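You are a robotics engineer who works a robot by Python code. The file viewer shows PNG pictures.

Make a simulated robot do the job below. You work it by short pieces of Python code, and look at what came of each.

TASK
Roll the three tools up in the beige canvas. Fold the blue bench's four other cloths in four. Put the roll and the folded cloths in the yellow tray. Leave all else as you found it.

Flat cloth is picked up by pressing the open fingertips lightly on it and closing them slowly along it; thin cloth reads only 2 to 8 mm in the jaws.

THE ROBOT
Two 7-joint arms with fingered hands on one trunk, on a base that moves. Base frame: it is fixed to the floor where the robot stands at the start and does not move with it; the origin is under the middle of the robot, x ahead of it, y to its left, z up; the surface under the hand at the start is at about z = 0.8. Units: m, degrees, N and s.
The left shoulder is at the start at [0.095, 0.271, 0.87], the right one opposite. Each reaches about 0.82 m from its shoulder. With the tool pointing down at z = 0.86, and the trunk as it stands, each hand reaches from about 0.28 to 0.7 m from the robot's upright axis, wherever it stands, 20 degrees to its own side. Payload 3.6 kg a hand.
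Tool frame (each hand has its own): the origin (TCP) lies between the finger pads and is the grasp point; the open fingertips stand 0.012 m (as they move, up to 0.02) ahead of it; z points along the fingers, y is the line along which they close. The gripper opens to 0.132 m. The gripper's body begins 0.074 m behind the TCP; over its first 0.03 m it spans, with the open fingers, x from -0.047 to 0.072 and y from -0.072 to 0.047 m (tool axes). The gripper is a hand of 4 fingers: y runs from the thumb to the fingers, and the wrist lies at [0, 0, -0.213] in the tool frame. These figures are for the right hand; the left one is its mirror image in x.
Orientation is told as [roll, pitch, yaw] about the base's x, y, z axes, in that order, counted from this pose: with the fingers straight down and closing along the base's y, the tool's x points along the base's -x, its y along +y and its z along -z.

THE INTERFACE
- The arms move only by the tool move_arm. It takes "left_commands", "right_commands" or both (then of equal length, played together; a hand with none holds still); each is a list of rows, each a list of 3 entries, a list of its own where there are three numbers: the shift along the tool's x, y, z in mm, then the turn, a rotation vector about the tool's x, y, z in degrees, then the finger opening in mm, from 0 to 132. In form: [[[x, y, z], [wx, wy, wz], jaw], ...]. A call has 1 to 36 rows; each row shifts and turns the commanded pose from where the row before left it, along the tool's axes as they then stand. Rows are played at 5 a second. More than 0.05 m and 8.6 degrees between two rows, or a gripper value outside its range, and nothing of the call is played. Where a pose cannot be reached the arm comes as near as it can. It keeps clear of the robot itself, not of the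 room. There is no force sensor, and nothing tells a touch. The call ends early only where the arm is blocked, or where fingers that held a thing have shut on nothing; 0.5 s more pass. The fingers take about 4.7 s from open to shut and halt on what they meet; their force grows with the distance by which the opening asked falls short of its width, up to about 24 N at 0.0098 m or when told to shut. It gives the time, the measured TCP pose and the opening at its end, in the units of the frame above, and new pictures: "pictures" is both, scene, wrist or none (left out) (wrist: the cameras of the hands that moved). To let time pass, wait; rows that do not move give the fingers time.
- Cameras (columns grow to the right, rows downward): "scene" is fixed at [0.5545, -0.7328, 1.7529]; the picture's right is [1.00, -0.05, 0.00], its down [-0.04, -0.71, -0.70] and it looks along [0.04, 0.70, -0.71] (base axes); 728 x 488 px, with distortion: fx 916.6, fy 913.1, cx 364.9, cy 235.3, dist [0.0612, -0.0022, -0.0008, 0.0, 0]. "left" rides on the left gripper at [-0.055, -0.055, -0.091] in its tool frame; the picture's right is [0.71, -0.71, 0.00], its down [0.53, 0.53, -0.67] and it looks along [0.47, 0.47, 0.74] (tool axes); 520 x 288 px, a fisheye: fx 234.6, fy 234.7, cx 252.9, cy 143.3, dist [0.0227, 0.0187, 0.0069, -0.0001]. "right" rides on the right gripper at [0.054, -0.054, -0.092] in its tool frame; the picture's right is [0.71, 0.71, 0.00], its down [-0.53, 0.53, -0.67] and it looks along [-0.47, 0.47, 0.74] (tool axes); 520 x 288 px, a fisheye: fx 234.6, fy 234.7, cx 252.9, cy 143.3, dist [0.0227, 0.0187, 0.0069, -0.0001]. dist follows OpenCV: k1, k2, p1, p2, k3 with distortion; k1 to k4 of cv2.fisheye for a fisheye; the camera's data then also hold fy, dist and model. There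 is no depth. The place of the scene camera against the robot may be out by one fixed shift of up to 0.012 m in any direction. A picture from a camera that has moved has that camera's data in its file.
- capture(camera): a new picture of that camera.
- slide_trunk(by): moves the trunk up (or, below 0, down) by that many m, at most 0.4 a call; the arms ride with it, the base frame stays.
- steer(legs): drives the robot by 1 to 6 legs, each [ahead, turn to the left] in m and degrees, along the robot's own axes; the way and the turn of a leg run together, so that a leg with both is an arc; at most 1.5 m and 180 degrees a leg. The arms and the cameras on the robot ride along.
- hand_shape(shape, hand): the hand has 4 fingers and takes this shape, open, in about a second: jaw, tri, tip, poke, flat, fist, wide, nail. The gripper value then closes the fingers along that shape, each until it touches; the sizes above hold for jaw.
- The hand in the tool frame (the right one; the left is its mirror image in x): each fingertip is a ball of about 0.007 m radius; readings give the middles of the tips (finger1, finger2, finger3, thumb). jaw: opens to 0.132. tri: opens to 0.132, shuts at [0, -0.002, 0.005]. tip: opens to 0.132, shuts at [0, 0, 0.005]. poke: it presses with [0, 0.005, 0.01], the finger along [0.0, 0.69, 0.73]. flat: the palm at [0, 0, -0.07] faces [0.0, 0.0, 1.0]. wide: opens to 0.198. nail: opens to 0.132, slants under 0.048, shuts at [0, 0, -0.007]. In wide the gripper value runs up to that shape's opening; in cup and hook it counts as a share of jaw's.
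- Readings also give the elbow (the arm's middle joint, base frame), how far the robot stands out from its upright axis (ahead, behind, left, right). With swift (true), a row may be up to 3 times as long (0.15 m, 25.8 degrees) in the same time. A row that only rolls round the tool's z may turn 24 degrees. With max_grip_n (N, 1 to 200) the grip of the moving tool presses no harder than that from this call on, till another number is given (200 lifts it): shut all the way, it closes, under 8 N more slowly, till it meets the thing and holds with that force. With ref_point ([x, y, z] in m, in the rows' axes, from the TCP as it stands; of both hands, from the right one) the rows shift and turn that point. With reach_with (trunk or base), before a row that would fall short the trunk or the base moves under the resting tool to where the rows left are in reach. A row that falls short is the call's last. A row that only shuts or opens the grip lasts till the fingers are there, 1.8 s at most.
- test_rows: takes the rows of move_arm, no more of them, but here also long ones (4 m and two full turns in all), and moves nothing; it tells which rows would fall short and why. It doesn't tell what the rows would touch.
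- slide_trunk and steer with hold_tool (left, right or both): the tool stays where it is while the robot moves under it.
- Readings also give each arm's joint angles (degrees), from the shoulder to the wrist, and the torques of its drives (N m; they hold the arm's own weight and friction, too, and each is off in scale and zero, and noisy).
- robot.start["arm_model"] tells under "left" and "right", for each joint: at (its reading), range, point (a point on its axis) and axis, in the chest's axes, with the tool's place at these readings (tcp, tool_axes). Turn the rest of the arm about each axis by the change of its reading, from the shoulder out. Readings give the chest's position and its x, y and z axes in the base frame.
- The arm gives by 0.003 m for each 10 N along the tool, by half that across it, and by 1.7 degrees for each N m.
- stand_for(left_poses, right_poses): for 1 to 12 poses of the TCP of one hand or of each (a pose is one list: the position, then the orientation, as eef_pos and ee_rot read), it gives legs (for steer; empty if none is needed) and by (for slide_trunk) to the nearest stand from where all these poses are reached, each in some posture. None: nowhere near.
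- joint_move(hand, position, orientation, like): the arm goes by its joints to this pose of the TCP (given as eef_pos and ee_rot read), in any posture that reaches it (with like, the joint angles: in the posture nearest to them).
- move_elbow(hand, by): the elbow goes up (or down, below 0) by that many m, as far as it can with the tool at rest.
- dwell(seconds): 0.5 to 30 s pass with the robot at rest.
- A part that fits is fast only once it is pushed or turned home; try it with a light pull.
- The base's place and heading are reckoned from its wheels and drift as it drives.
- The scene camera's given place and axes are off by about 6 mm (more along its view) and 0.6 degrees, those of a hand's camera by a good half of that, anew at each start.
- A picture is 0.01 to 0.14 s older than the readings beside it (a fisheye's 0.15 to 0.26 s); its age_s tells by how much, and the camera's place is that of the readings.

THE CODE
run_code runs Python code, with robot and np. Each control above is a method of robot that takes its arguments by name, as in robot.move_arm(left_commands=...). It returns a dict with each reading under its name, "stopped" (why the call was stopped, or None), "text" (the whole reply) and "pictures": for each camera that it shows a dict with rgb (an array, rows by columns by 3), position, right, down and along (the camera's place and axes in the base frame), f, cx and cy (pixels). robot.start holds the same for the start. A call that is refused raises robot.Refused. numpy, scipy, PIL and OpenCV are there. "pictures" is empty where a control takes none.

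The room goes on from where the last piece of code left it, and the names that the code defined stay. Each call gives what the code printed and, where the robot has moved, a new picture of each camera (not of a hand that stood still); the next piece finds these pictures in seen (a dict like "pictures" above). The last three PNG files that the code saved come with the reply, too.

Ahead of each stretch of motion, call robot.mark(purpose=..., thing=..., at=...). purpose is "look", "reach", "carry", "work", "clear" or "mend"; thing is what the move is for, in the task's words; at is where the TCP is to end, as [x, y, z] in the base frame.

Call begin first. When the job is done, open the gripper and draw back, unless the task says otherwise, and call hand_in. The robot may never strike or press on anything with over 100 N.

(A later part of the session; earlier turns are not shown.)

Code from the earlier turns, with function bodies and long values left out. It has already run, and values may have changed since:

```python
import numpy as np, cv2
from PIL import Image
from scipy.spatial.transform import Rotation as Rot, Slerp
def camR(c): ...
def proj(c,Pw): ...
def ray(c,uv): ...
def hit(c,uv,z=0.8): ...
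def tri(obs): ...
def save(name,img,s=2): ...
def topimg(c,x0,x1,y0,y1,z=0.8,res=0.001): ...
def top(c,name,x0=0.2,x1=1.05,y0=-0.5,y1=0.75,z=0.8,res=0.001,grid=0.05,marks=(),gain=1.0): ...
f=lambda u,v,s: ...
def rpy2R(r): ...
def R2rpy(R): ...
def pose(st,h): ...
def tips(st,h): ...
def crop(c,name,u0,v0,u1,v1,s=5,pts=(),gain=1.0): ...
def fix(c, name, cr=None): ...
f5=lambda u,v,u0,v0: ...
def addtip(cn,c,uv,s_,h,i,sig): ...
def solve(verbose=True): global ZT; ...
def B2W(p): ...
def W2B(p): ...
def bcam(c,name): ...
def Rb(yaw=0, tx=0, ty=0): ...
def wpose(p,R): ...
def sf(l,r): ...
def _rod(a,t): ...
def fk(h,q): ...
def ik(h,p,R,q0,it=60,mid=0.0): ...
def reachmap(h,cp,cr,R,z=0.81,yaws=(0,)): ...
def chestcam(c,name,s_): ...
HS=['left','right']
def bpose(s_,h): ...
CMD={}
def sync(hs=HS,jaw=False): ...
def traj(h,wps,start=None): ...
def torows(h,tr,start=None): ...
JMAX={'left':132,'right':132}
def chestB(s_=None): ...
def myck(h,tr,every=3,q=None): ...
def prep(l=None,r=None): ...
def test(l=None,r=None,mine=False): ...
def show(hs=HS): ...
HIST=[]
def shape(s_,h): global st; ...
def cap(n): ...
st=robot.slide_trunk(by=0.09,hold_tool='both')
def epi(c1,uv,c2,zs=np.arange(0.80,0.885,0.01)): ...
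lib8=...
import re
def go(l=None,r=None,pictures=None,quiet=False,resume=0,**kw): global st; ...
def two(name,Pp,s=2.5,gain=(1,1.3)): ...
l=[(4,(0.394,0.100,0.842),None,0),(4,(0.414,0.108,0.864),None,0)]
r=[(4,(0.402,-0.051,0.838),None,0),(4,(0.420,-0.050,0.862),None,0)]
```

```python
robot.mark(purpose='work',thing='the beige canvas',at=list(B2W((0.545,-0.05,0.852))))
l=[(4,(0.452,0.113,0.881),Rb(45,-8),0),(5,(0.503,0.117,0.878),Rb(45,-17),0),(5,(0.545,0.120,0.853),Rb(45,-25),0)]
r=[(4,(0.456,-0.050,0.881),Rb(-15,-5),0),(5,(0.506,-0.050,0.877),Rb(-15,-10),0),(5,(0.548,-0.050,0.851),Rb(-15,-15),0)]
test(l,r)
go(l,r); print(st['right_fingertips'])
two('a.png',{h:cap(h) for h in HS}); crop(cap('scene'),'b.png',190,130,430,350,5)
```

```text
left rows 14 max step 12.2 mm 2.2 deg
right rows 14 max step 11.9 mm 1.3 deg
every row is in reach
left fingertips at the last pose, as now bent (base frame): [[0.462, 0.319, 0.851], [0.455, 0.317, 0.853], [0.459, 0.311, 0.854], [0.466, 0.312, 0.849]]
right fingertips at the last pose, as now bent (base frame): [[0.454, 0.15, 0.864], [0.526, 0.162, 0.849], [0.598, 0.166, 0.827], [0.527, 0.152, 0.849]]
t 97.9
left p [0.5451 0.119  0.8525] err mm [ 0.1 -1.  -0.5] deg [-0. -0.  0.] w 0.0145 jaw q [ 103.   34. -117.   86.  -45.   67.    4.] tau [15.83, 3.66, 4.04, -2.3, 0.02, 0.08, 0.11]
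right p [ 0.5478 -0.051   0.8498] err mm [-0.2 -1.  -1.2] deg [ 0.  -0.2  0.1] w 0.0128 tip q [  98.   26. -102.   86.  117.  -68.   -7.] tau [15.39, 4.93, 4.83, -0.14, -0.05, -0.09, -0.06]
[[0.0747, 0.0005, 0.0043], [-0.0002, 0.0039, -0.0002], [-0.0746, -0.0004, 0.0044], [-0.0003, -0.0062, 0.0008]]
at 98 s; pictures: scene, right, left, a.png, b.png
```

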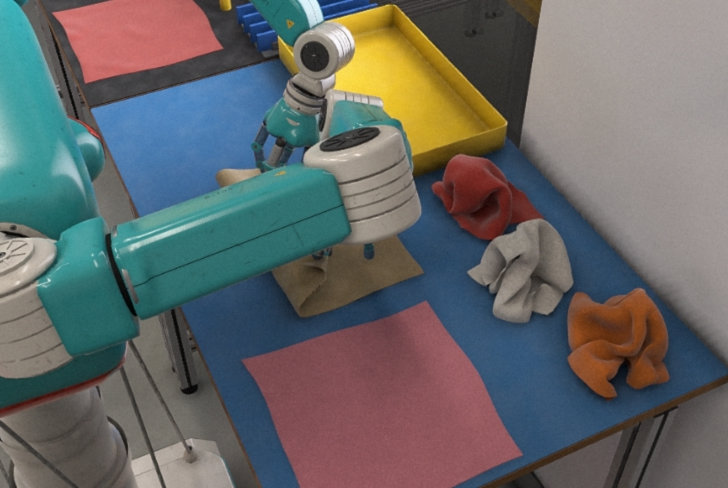

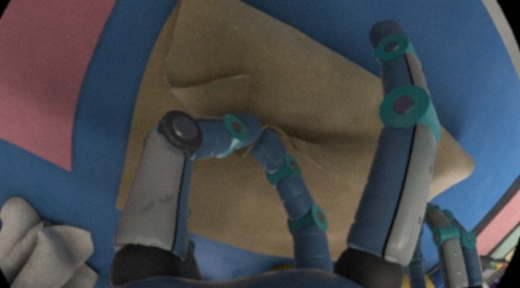

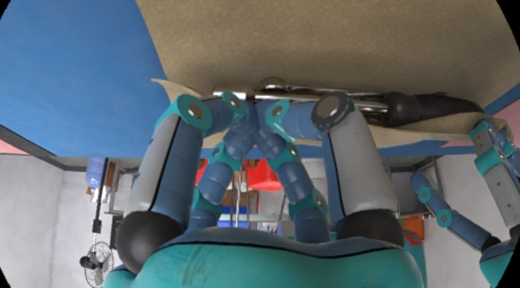

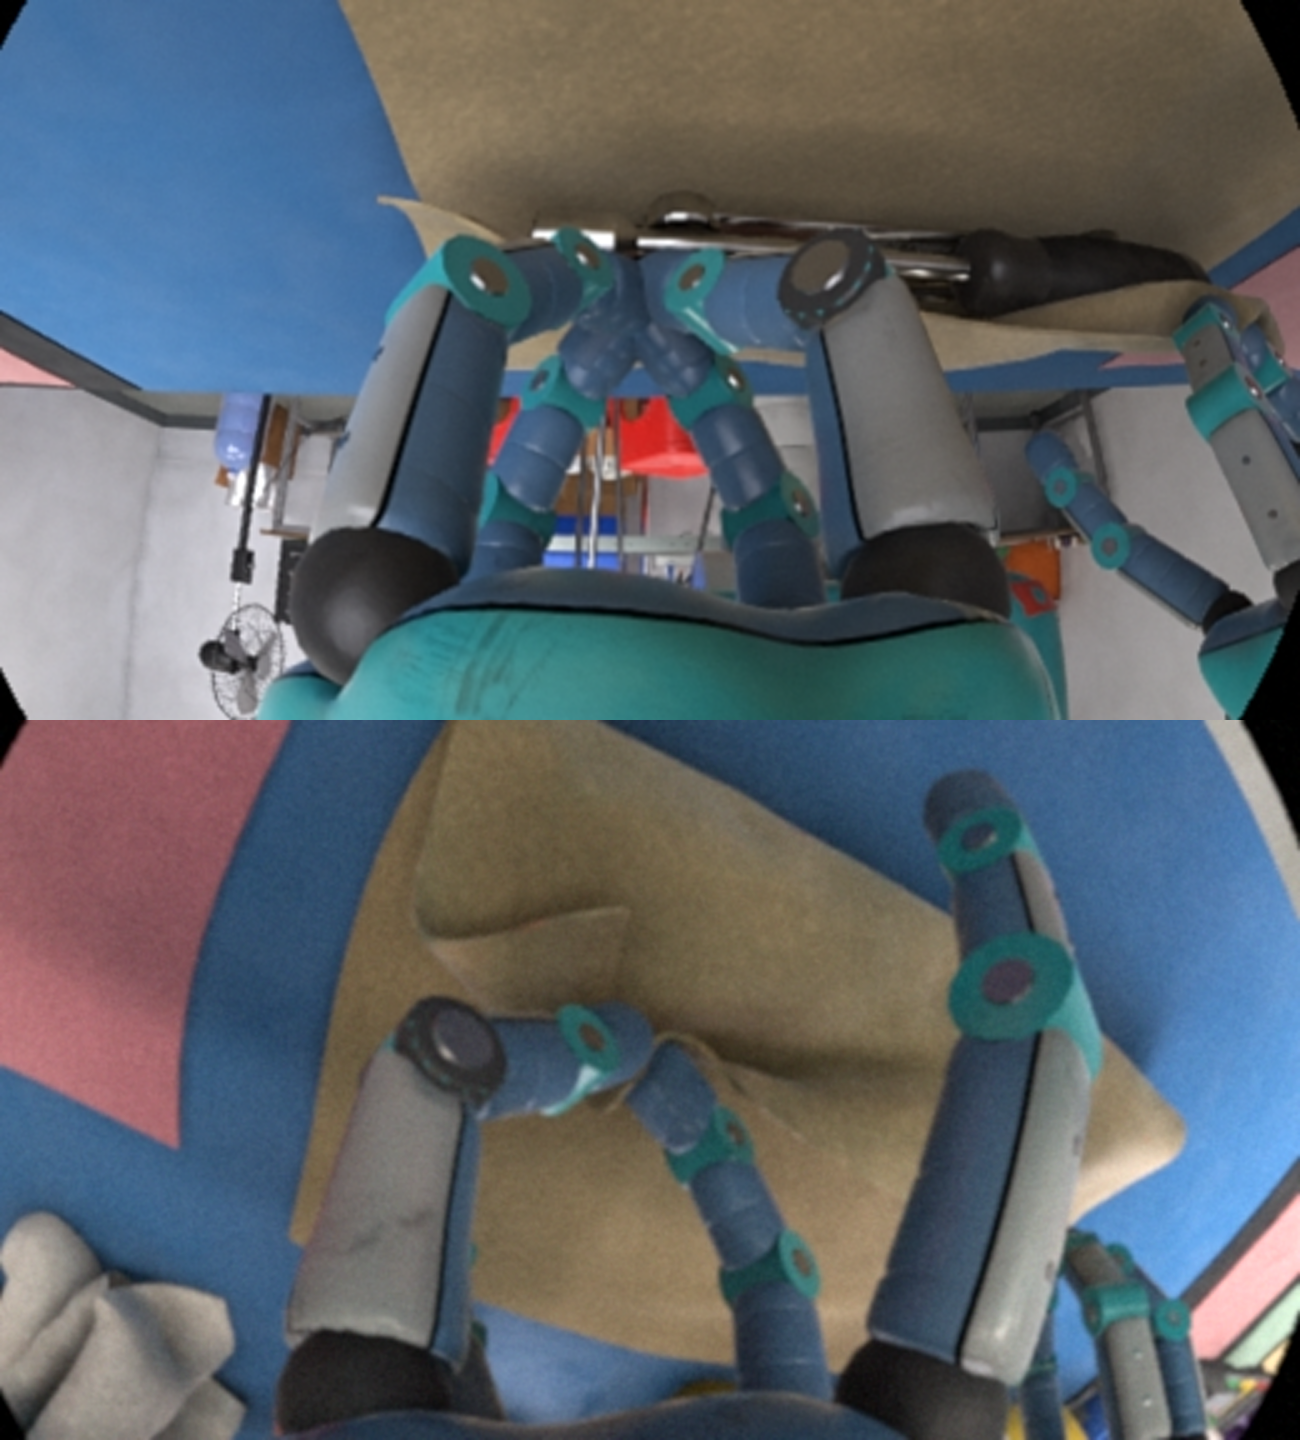

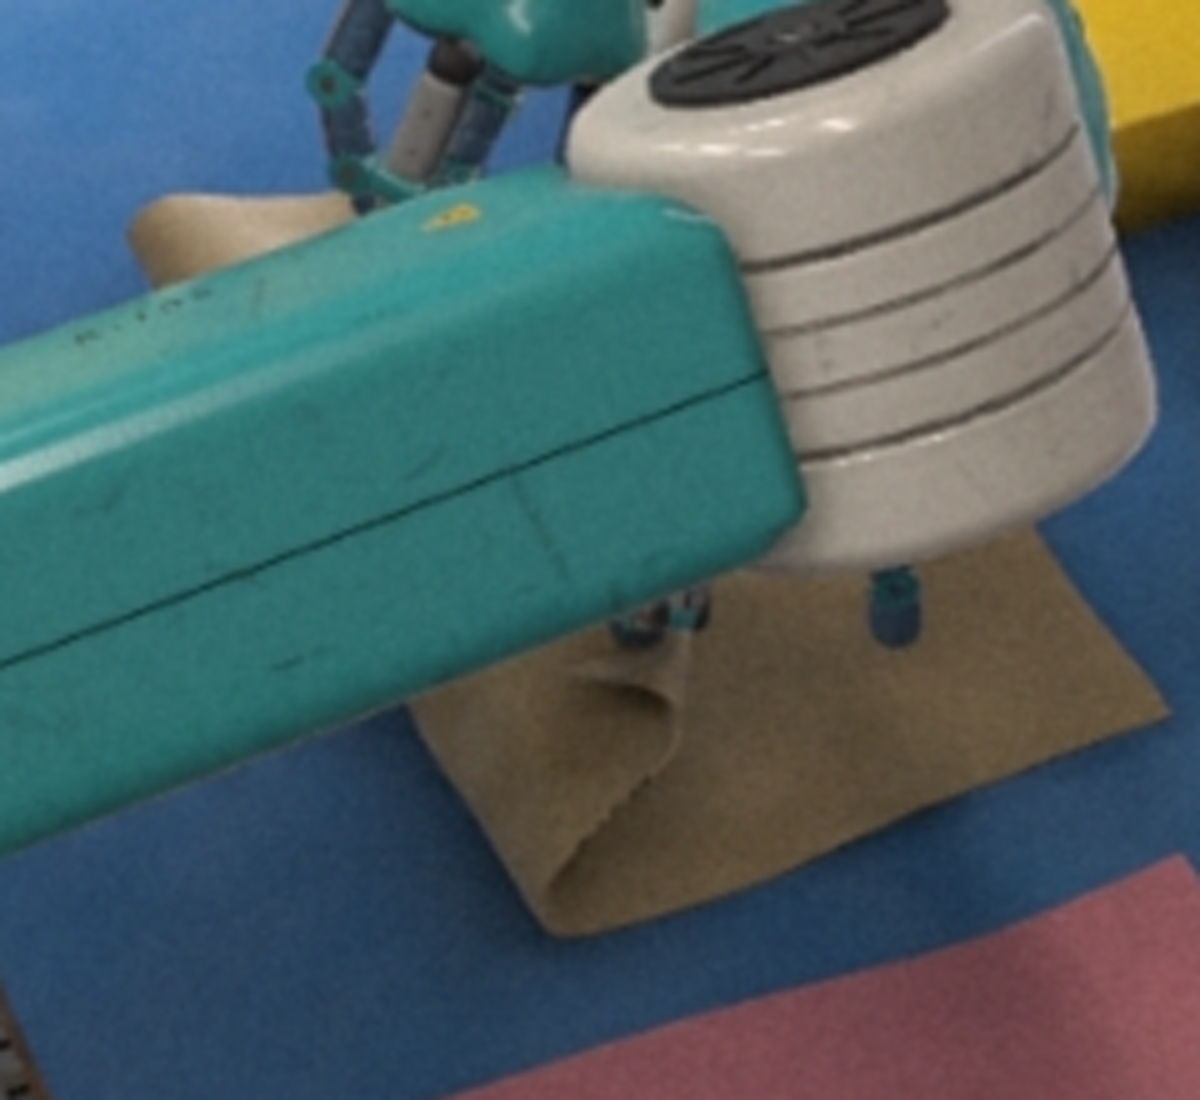

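```python
robot.mark(purpose='work',thing='the beige canvas',at=list(B2W((0.549,-0.062,0.836))))
l=[(5,(0.546,0.122,0.834),Rb(45,-28),0)]
r=[(5,(0.550,-0.060,0.836),Rb(-15,-15),0)]
go(l,r)
robot.mark(purpose='clear',thing='the beige canvas',at=list(B2W((0.56,-0.06,0.90))))
l=[(1,None,None,16),(3,(0.552,0.122,0.836),None,30),(4,(0.570,0.122,0.868),Rb(45,-22),40)]
r=[(1,None,None,16),(3,(0.552,-0.066,0.836),None,34),(4,(0.562,-0.068,0.872),Rb(-15,-12),50)]
go(l,r)
two('a.png',{h:cap(h) for h in HS}); crop(cap('scene'),'b.png',190,130,430,350,5)
```

```text
t 99.6
left p [0.5461 0.122  0.8335] err mm [ 0.1  0.  -0.5] deg [ 0.2 -0.1  0.1] w 0.0143 jaw q [  99.   32. -116.   82.  -44.   69.    1.] tau [16.37, 3.83, 3.96, -2.15, 0.17, 0.14, 0.1]
right p [ 0.5501 -0.0609  0.8349] err mm [ 0.1 -0.9 -1.1] deg [ 0.1 -0.2  0.1] w 0.0125 tip q [  97.   27. -103.   86.  116.  -66.   -8.] tau [15.0, 4.98, 4.27, -0.59, -0.07, -0.34, -0.07]
t 102.4
left p [0.5707 0.1209 0.8674] err mm [ 0.7 -1.1 -0.6] deg [-0.2  0.1  0. ] w 0.0387 jaw q [ 105.   34. -117.   83.  -44.   68.    1.] tau [15.72, 4.39, 4.19, -2.37, 0.02, 0.26, 0.12]
right p [ 0.5622 -0.0693  0.8706] err mm [ 0.2 -1.3 -1.4] deg [ 0.  -0.1  0.2] w 0.0506 tip q [ 101.   30. -103.   89.  117.  -67.   -7.] tau [15.92, 5.25, 5.23, -0.31, 0.17, -0.16, -0.08]
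at 103 s; pictures: scene, right, left, a.png, b.png
```

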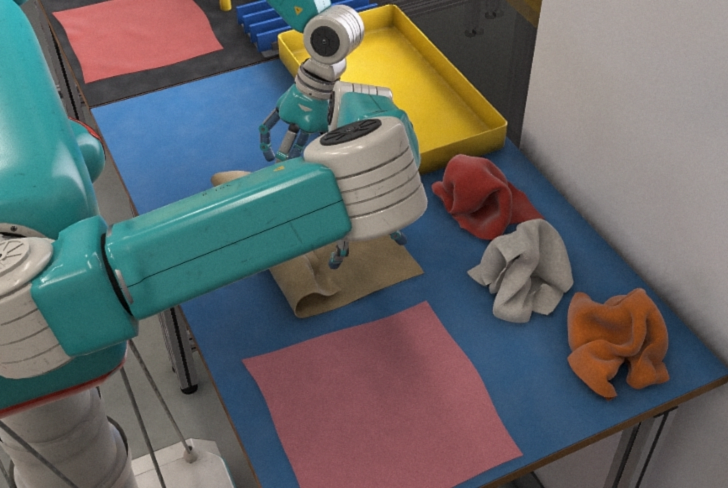

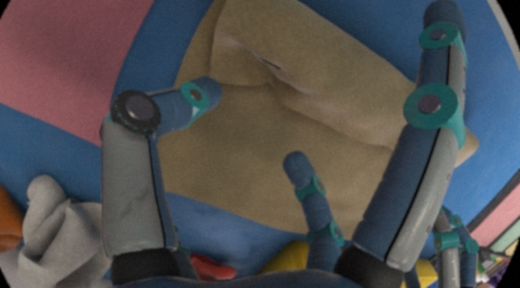

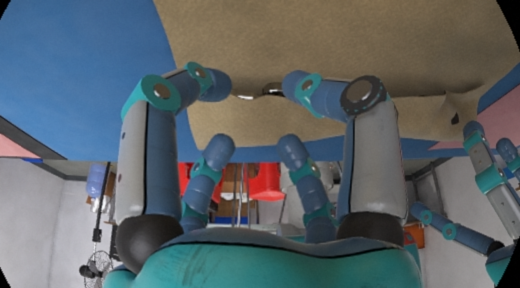

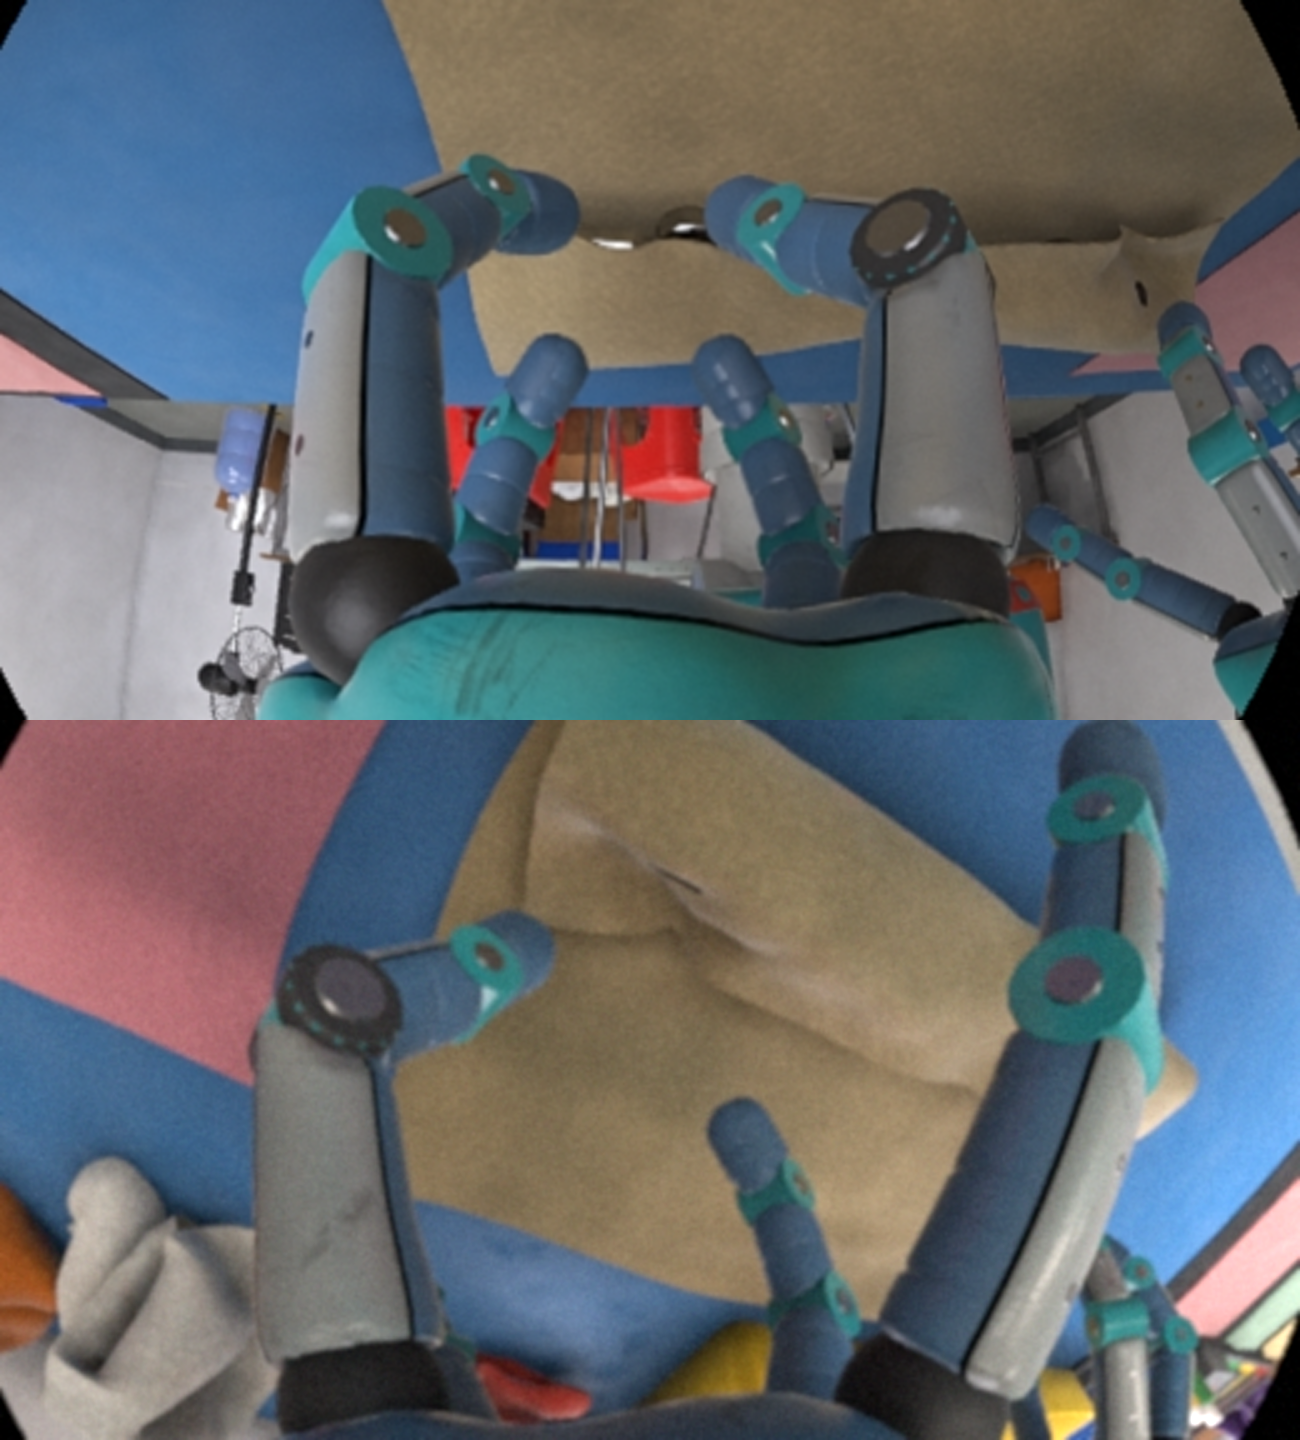

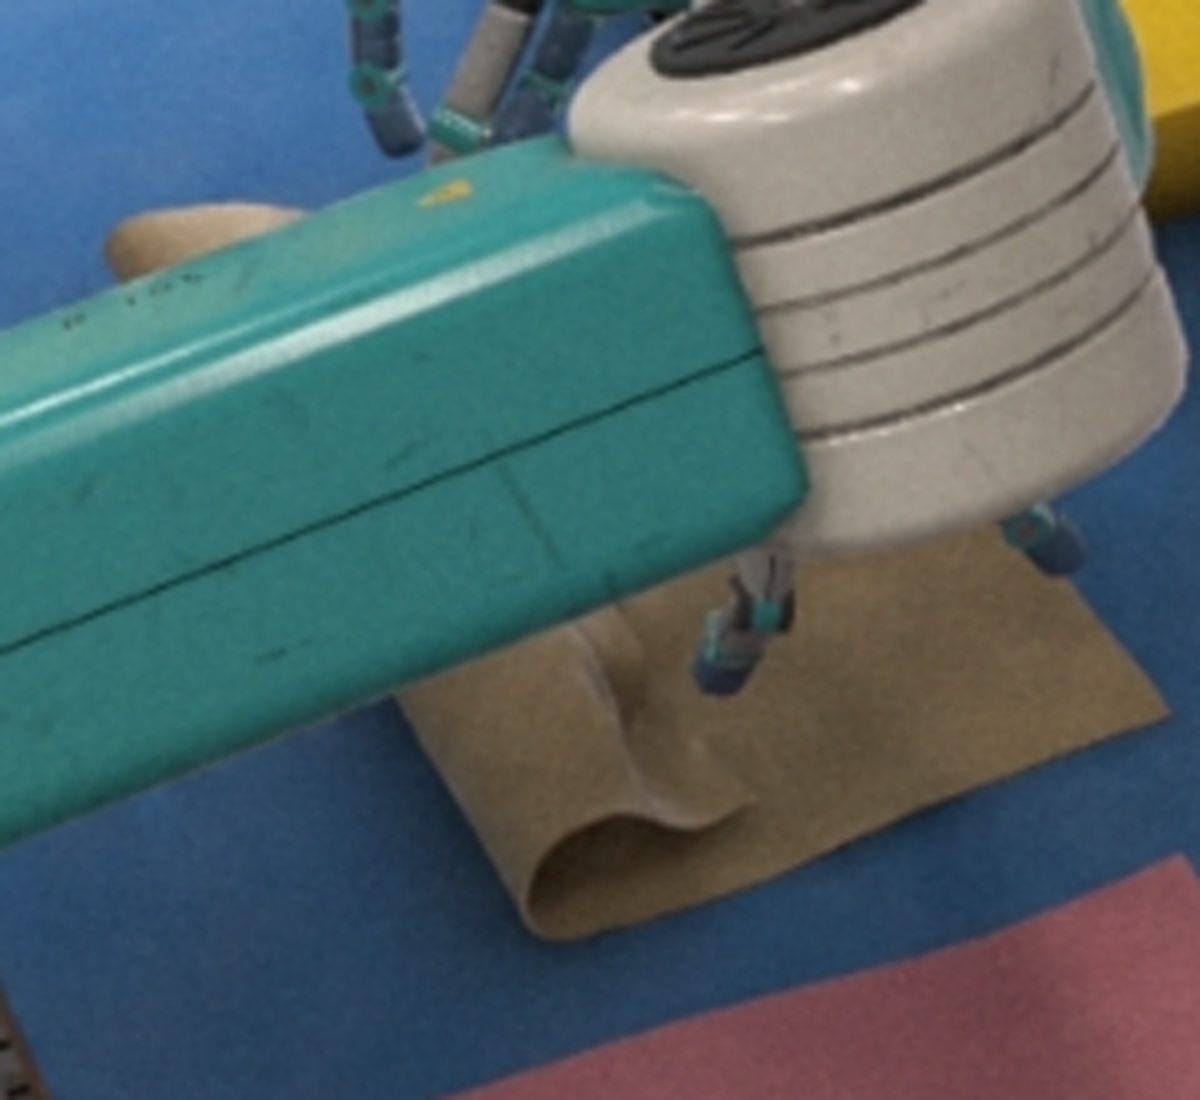

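```python
cs,cl,cr_=cap('scene'),cap('left'),cap('right')
a=top(cr_,None,0.42,0.72,-0.15,0.22,z=0.815,res=0.0005,grid=0.02,gain=1.3)
b=top(cl,None,0.42,0.72,-0.15,0.22,z=0.815,res=0.0005,grid=0.02,gain=1.1)
Image.fromarray(np.hstack([a,b])).save('t.png')
def RT(yaw,tx,ty=0):
    # yaw, then lean sideways by ty, then roll about the bench's Y by tx
    return Rot.from_rotvec(np.radians([0,-tx,0])).as_matrix()@Rot.from_rotvec(np.radians([ty,0,0])).as_matrix()@Rb(yaw)
l=[(14,(0.49,0.11,0.875),RT(135,18),100),(5,(0.497,0.11,0.828),None,None),(12,(0.49,0.11,0.845),RT(135,-60),None)]
r=[(14,(0.50,-0.035,0.875),RT(-45,18),100),(5,(0.505,-0.035,0.828),None,None),(12,(0.49,-0.035,0.845),RT(-45,-60),None)]
test(l,r,mine=True)
```

```text
left rows 31 max step 14.1 mm 8.2 deg
l 0 [0.566 0.121 0.868] [ 104.   36. -115.   87.  -47.   66.    9.] elbow [0.49 0.32 1.22] 
l 3 [0.548 0.119 0.87 ] [ 103.   44. -111.  102.  -60.   55.   40.] elbow [0.48 0.36 1.23] 
l 6 [0.525 0.115 0.872] [ 105.   48. -111.  117.  -82.   47.   84.] elbow [0.47 0.38 1.24] 
l 9 [0.504 0.112 0.874] [ 101.   48. -105.  129. -105.   56.  129.] elbow [0.47 0.38 1.23] 
l 12 [0.491 0.11  0.875] [  92.   45.  -95.  134. -115.   74.  153.] elbow [0.48 0.38 1.18] 
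l 15 [0.492 0.11  0.858] [  82.   43.  -89.  133. -121.   83.  155.] elbow [0.48 0.39 1.13] 
l 18 [0.497 0.11  0.828] [  73.   42.  -86.  130. -127.   86.  151.] elbow [0.47 0.39 1.08] 
l 21 [0.496 0.11  0.83 ] [  74.   43.  -81.  121. -107.   82.  139.] elbow [0.47 0.39 1.09] 
l 24 [0.494 0.11  0.836] [ 78.  41. -83. 103. -80.  82. 120.] elbow [0.48 0.38 1.1 ] 
l 27 [0.491 0.11  0.841] [ 79.  34. -89.  82. -57.  91. 103.] elbow [0.49 0.34 1.1 ] 
l 30 [0.49  0.11  0.845] [ 80.  25. -96.  62. -42. 104.  92.] elbow [0.5  0.3  1.08] 
right rows 31 max step 14.0 mm 7.8 deg
r 0 [ 0.559 -0.067  0.872] [ 100.   31. -100.   91.  113.  -67.   -2.] elbow [ 0.5  -0.32  1.2 ] 
r 3 [ 0.545 -0.059  0.873] [ 98.  33. -96. 100. 101. -66.  16.] elbow [ 0.5  -0.33  1.19] 
r 6 [ 0.527 -0.049  0.874] [ 98.  33. -95. 109.  89. -66.  37.] elbow [ 0.5  -0.33  1.19] 
r 9 [ 0.51  -0.041  0.874] [ 98.  30. -95. 115.  78. -69.  56.] elbow [ 0.5  -0.31  1.19] 
r 12 [ 0.501 -0.035  0.875] [ 99.  27. -95. 119.  72. -74.  70.] elbow [ 0.51 -0.3   1.19] 
r 15 [ 0.502 -0.035  0.858] [ 97.  25. -97. 118.  68. -74.  73.] elbow [ 0.51 -0.29  1.18] 
r 18 [ 0.505 -0.035  0.828] [ 93.  24. -98. 115.  64. -73.  73.] elbow [ 0.51 -0.29  1.15] 
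r 21 [ 0.503 -0.035  0.83 ] [ 90.  26. -93. 107.  82. -71.  55.] elbow [ 0.51 -0.31  1.14] 
r 24 [ 0.498 -0.035  0.836] [ 85.  25. -87.  91. 104. -78.  34.] elbow [ 0.51 -0.31  1.11] 
r 27 [ 0.493 -0.035  0.841] [ 79.  18. -83.  68. 120. -94.  18.] elbow [ 0.5  -0.28  1.07] 
r 30 [ 0.49  -0.035  0.845] [  76.    8.  -81.   45.  128. -111.    9.] elbow [ 0.49 -0.23  1.04] 
every row is in reach
left fingertips at the last pose, as now bent (base frame): [[0.393, 0.298, 0.858], [0.408, 0.262, 0.858], [0.425, 0.269, 0.825], [0.41, 0.304, 0.825]]
right fingertips at the last pose, as now bent (base frame): [[0.418, 0.204, 0.907], [0.466, 0.174, 0.822], [0.533, 0.103, 0.79], [0.462, 0.124, 0.861]]
at 103 s; pictures: scene, t.png
```

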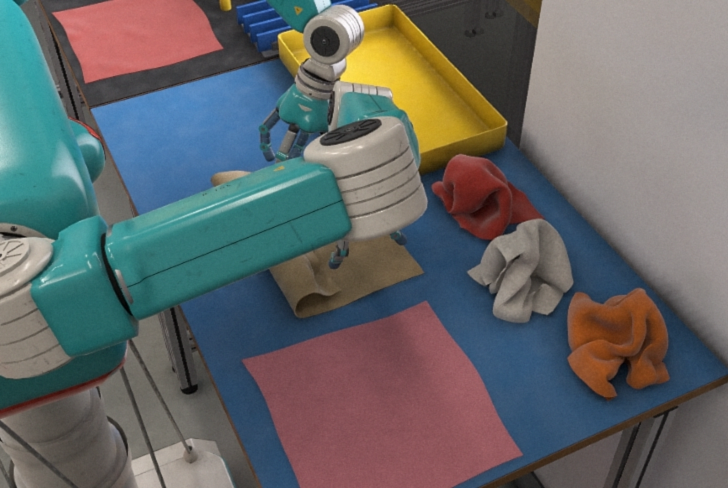

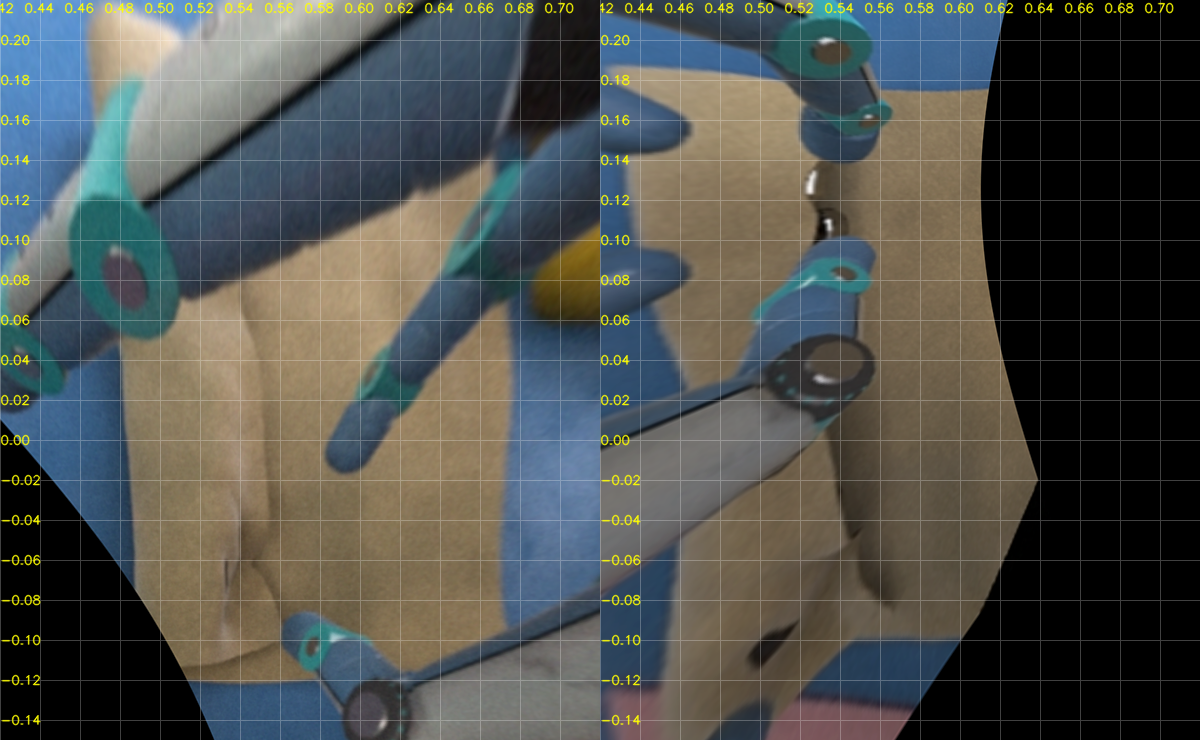

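```python
robot.mark(purpose='reach',thing='the tools in the beige canvas',at=list(B2W((0.518,-0.035,0.821))))
shape('jaw','right')
l=[(7,(0.530,0.115,0.885),RT(85,-8),70),(8,(0.500,0.108,0.872),RT(135,7),102),(6,(0.504,0.108,0.8205),None,None)]
r=[(7,(0.535,-0.045,0.885),RT(-32,-3),112),(8,(0.514,-0.035,0.872),RT(-45,7),102),(6,(0.518,-0.035,0.8200),None,None)]
test(l,r)
go(l,r,resume=2)
two('a.png',{h:cap(h) for h in HS})
```

```text
right jaw 0.1252 [[0.0741, -0.0001, 0.0043], [-0.0003, 0.0718, 0.0059], [-0.0731, 0.0, 0.0049], [0.0009, -0.0709, 0.0055]]
left rows 21 max step 11.1 mm 7.6 deg
right rows 21 max step 11.2 mm 3.0 deg
every row is in reach
left fingertips at the last pose, as now bent (base frame): [[0.403, 0.299, 0.813], [0.417, 0.264, 0.813], [0.452, 0.278, 0.818], [0.438, 0.314, 0.817]]
right fingertips at the last pose, as now bent (base frame): [[0.427, 0.19, 0.807], [0.522, 0.227, 0.82], [0.561, 0.132, 0.82], [0.466, 0.094, 0.807]]
t 110.9
left p [0.5045 0.1072 0.8206] err mm [ 0.5 -0.8  0.1] deg [-0.   0.1 -0.3] w 0.1023 jaw q [  70.   41.  -79.  121. -114.   84.  139.] tau [12.46, 2.22, 4.42, 0.15, -0.05, -0.01, 0.06]
right p [ 0.5173 -0.0361  0.8189] err mm [-0.7 -1.1 -1.1] deg [ 0.3  0.2 -0.1] w 0.1014 jaw q [ 111.   19. -117.  106.   91.  -44.   60.] tau [13.21, 5.41, 3.69, -0.08, -0.21, 0.02, -0.06]
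at 111 s; pictures: scene, right, left, a.png
```

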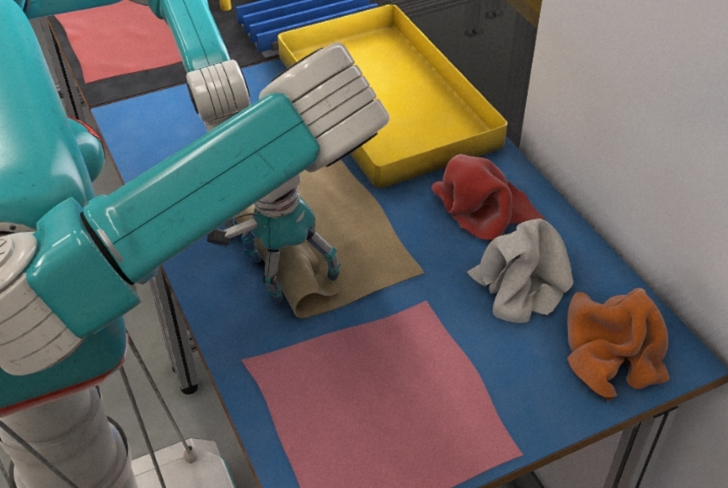

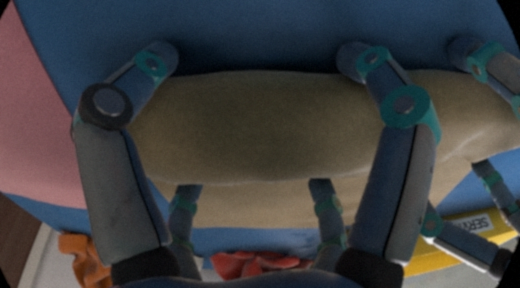

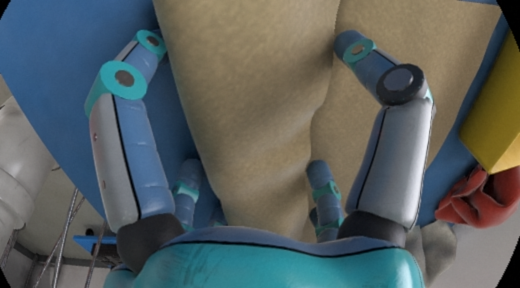

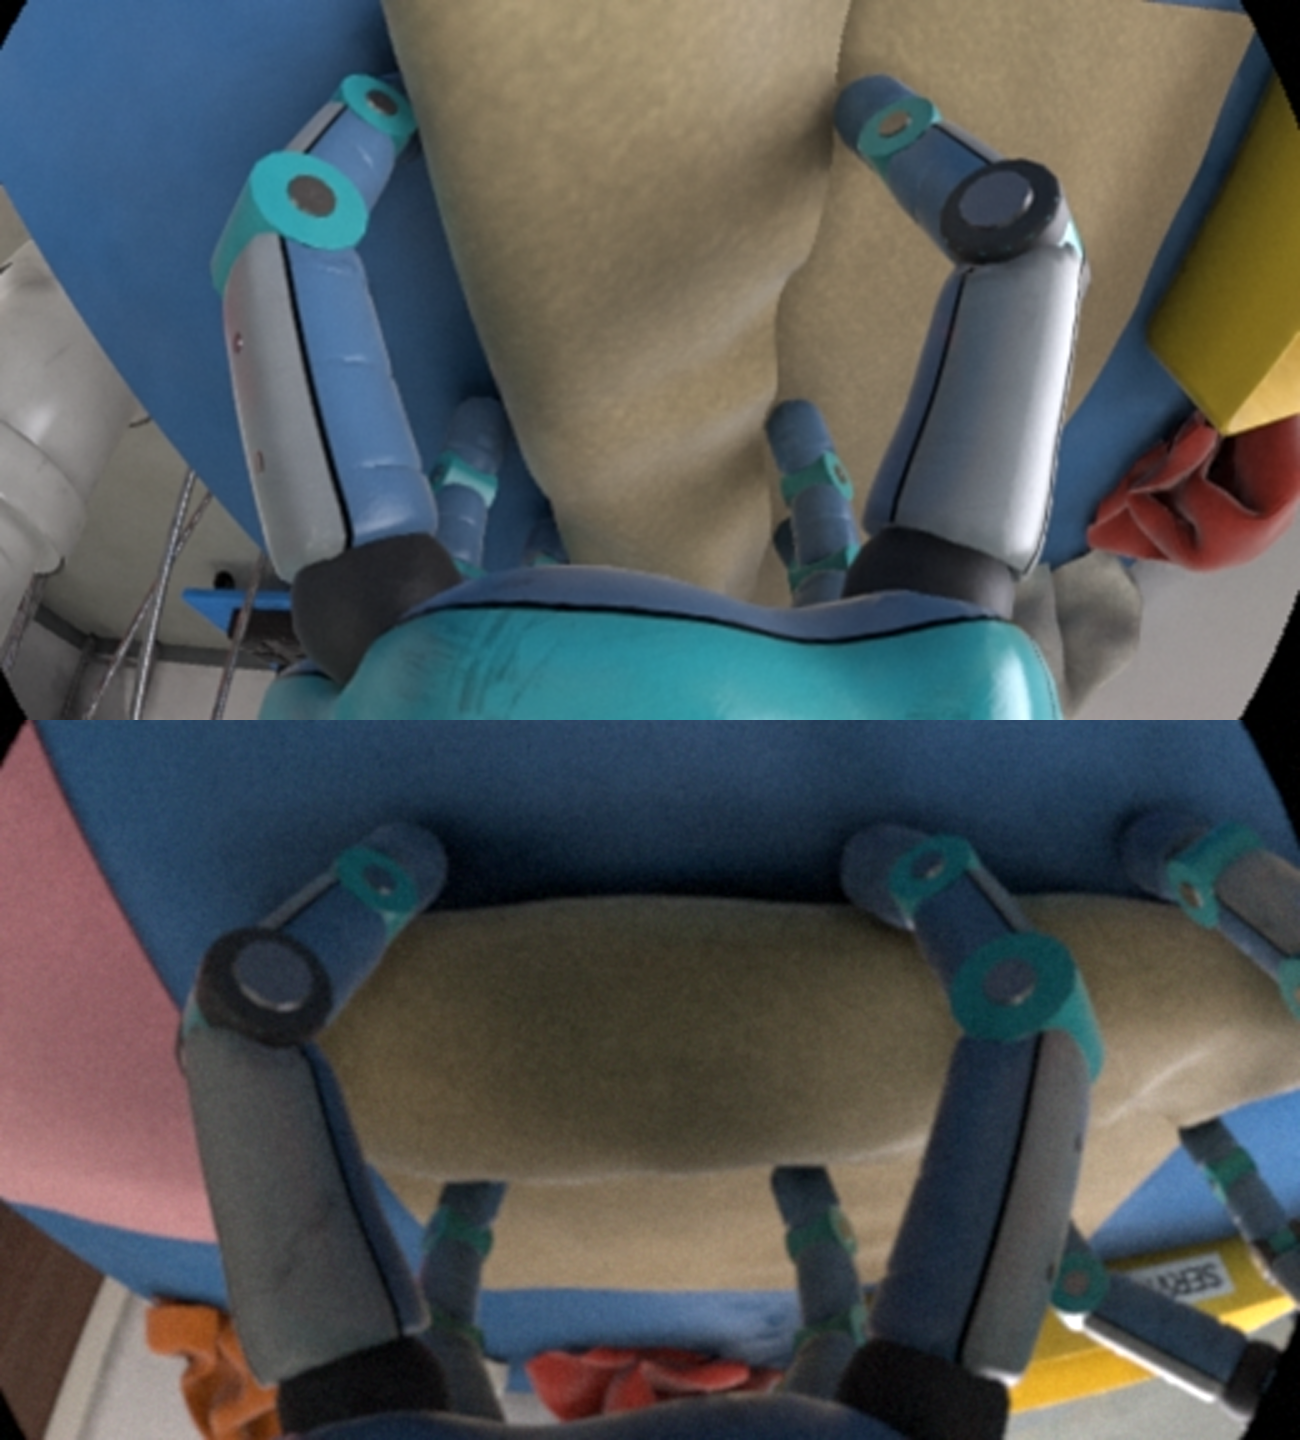

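```python
robot.mark(purpose='work',thing='the tools in the beige canvas',at=list(B2W((0.518,-0.035,0.821))))
go([(1,(0.504,0.108,0.8215),None,0),(8,None,None,0)],[(1,(0.518,-0.035,0.8215),None,0),(8,None,None,0)],max_grip_n=10,resume=2)
print(st['left_fingertips'],st['right_fingertips'])
two('a.png',{h:cap(h) for h in HS})
```

```text
t 113.2
left p [0.5045 0.1077 0.8217] err mm [ 0.5 -0.3  0.2] deg [-0.2 -0.1 -0.2] w 0.0735 jaw q [  70.   42.  -79.  121. -115.   84.  139.] tau [12.5, 3.07, 4.92, 0.48, -0.01, 0.24, 0.06]
right p [ 0.5179 -0.0353  0.8211] err mm [-0.1 -0.3 -0.4] deg [0.3 0.2 0. ] w 0.0513 jaw q [ 112.   19. -117.  106.   91.  -44.   60.] tau [13.6, 6.31, 3.42, -0.33, -0.03, -0.27, -0.11]
[[-0.0344, -0.0001, 0.0056], [-0.0004, 0.0362, 0.0061], [0.0372, 0.0002, 0.0059], [0.0004, -0.0561, 0.0059]] [[0.0369, -0.0002, 0.0057], [-0.0003, 0.0318, 0.0055], [-0.0307, 0.0002, 0.0059], [-0.0003, -0.0328, 0.0062]]
at 114 s; pictures: scene, right, left, a.png
```

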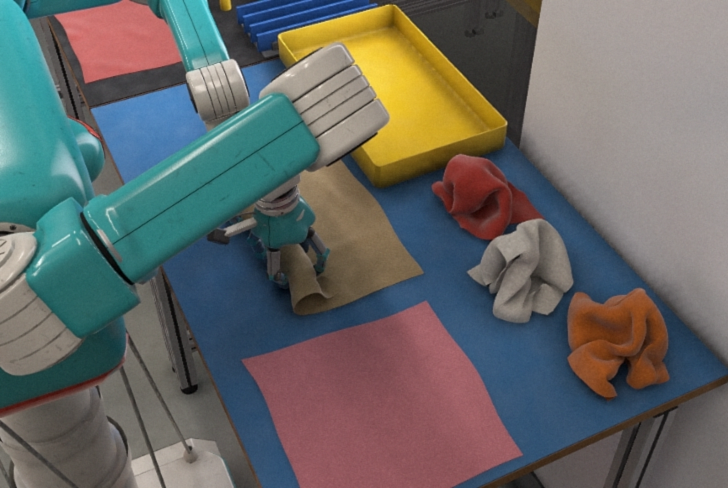

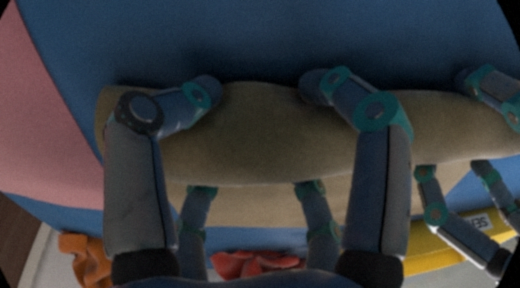

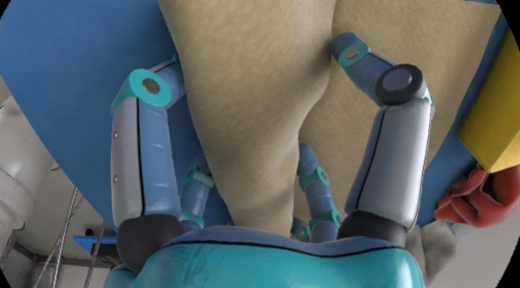

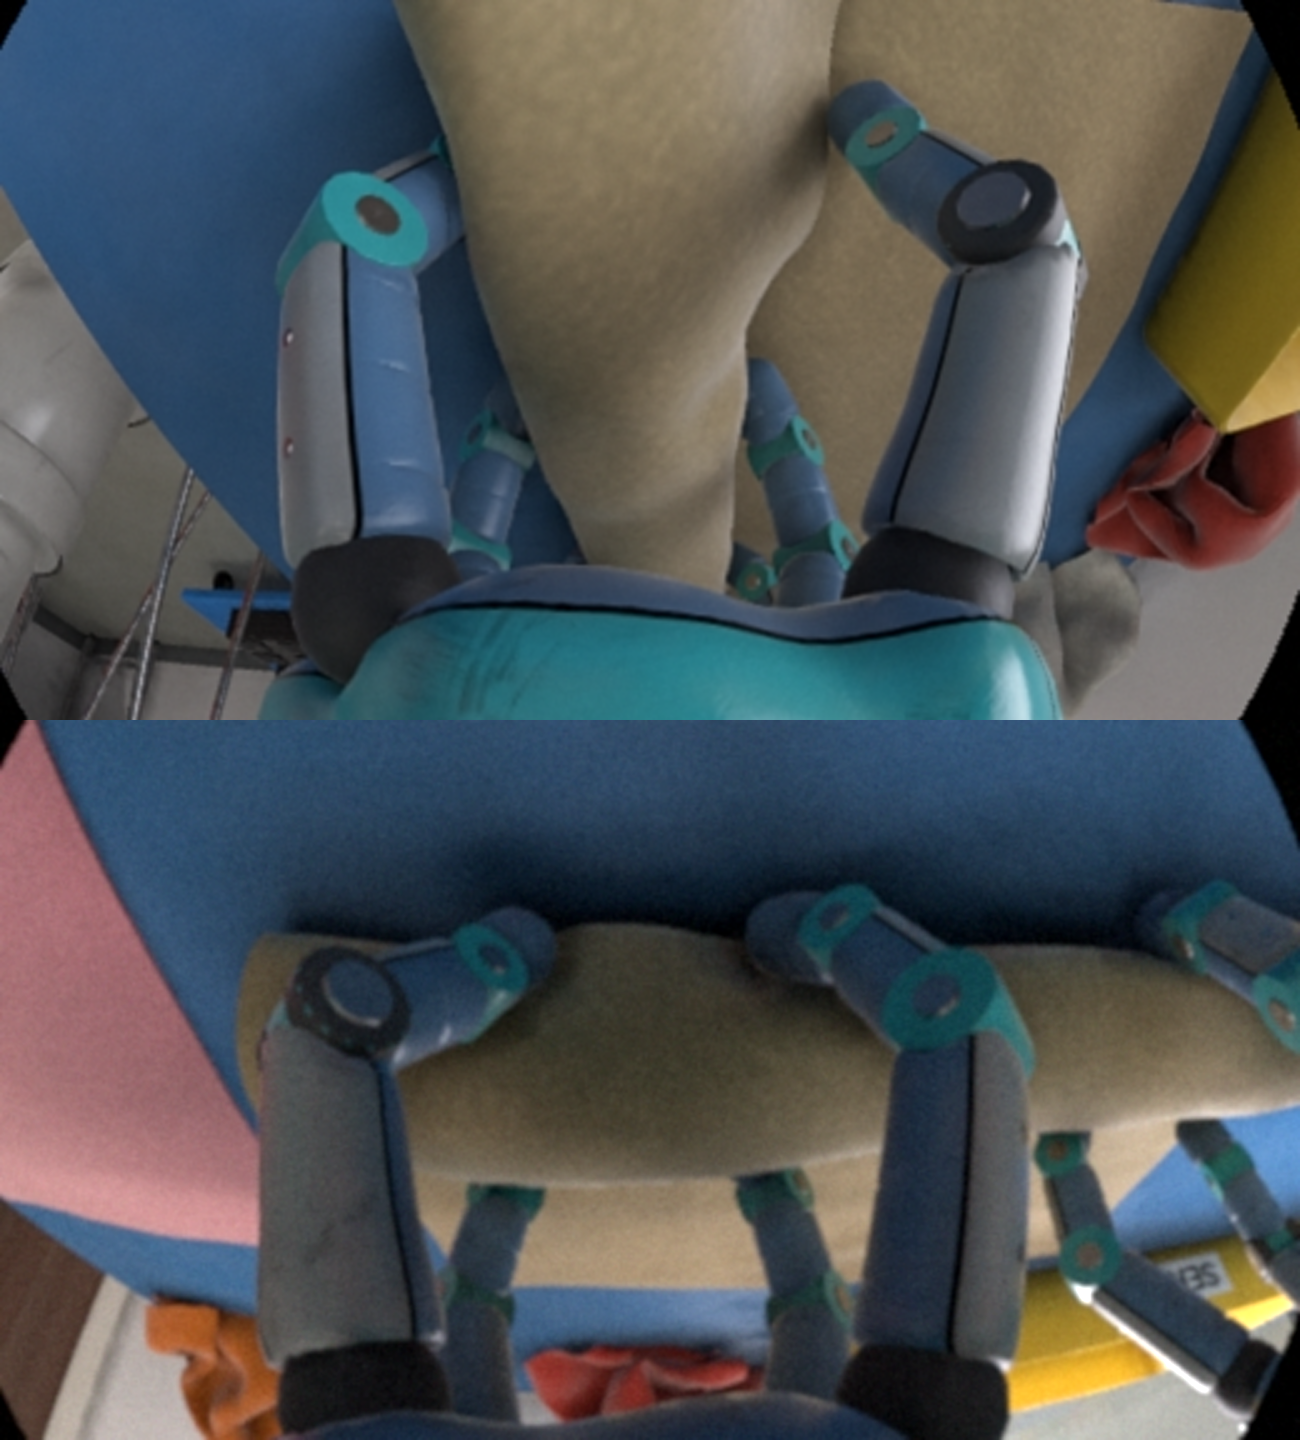

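```python
o=robot.capture(camera='left'); print(o['text'][:900])
```

```text
taken
at 114 s; pictures: none, as the robot has not moved
```

```python
def tcp_at(C,R,d=0.005): return np.array(C)-d*R[:,2]
def stroke(yaw,Y,pts):
    return [(n,tcp_at((X,Y,z),RT(yaw,tx)),RT(yaw,tx),j) for n,X,z,tx,j in pts]
l=stroke(135,0.108,[(3,0.505,0.8168,6,0),(3,0.506,0.820,-5,0)])
r=stroke(-45,-0.035,[(3,0.518,0.8168,6,0),(3,0.517,0.820,-5,0)])
go(l,r,resume=1)
print(st['left_fingertips'],st['right_fingertips'])
```

```text
t 115.4
left p [0.5073 0.1074 0.8254] err mm [ 0.8 -0.6  0.4] deg [ 0.3 -0.3 -0.3] w 0.0636 jaw q [  71.   40.  -76.  112. -100.   85.  129.] tau [13.18, 3.06, 4.56, 0.56, 0.1, 0.13, 0.13]
right p [ 0.5171 -0.0358  0.8235] err mm [-0.3 -0.8 -1.5] deg [-0.2  0.2 -0.3] w 0.0323 jaw q [ 105.   22. -111.   98.  108.  -52.   40.] tau [14.58, 5.23, 4.4, 0.49, -0.01, -0.09, -0.14]
[[-0.0263, -0.0002, 0.0064], [-0.0003, 0.0297, 0.0045], [0.0364, 0.0002, 0.0045], [-0.0006, -0.0462, 0.005]] [[0.0173, 0.0004, 0.0027], [0.0003, 0.0175, 0.0029], [-0.0129, -0.0001, 0.0014], [0.0002, -0.0178, 0.003]]
at 116 s; pictures: scene, right, left
```

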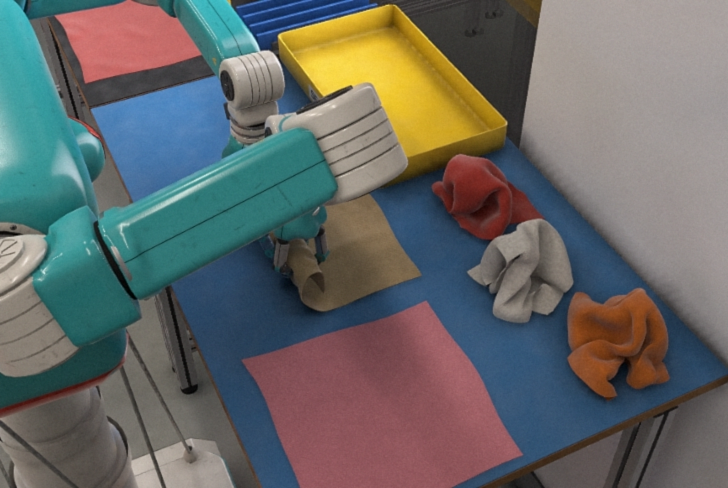

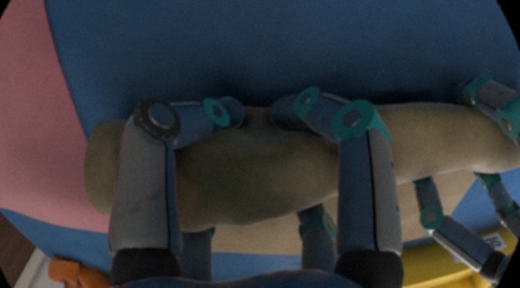

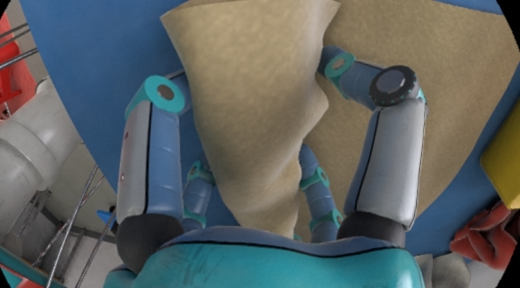

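```python
two('a.png',{h:cap(h) for h in HS}); crop(cap('scene'),'b.png',230,180,430,330,6)
```

```text
at 116 s; pictures: a.png, b.png
```

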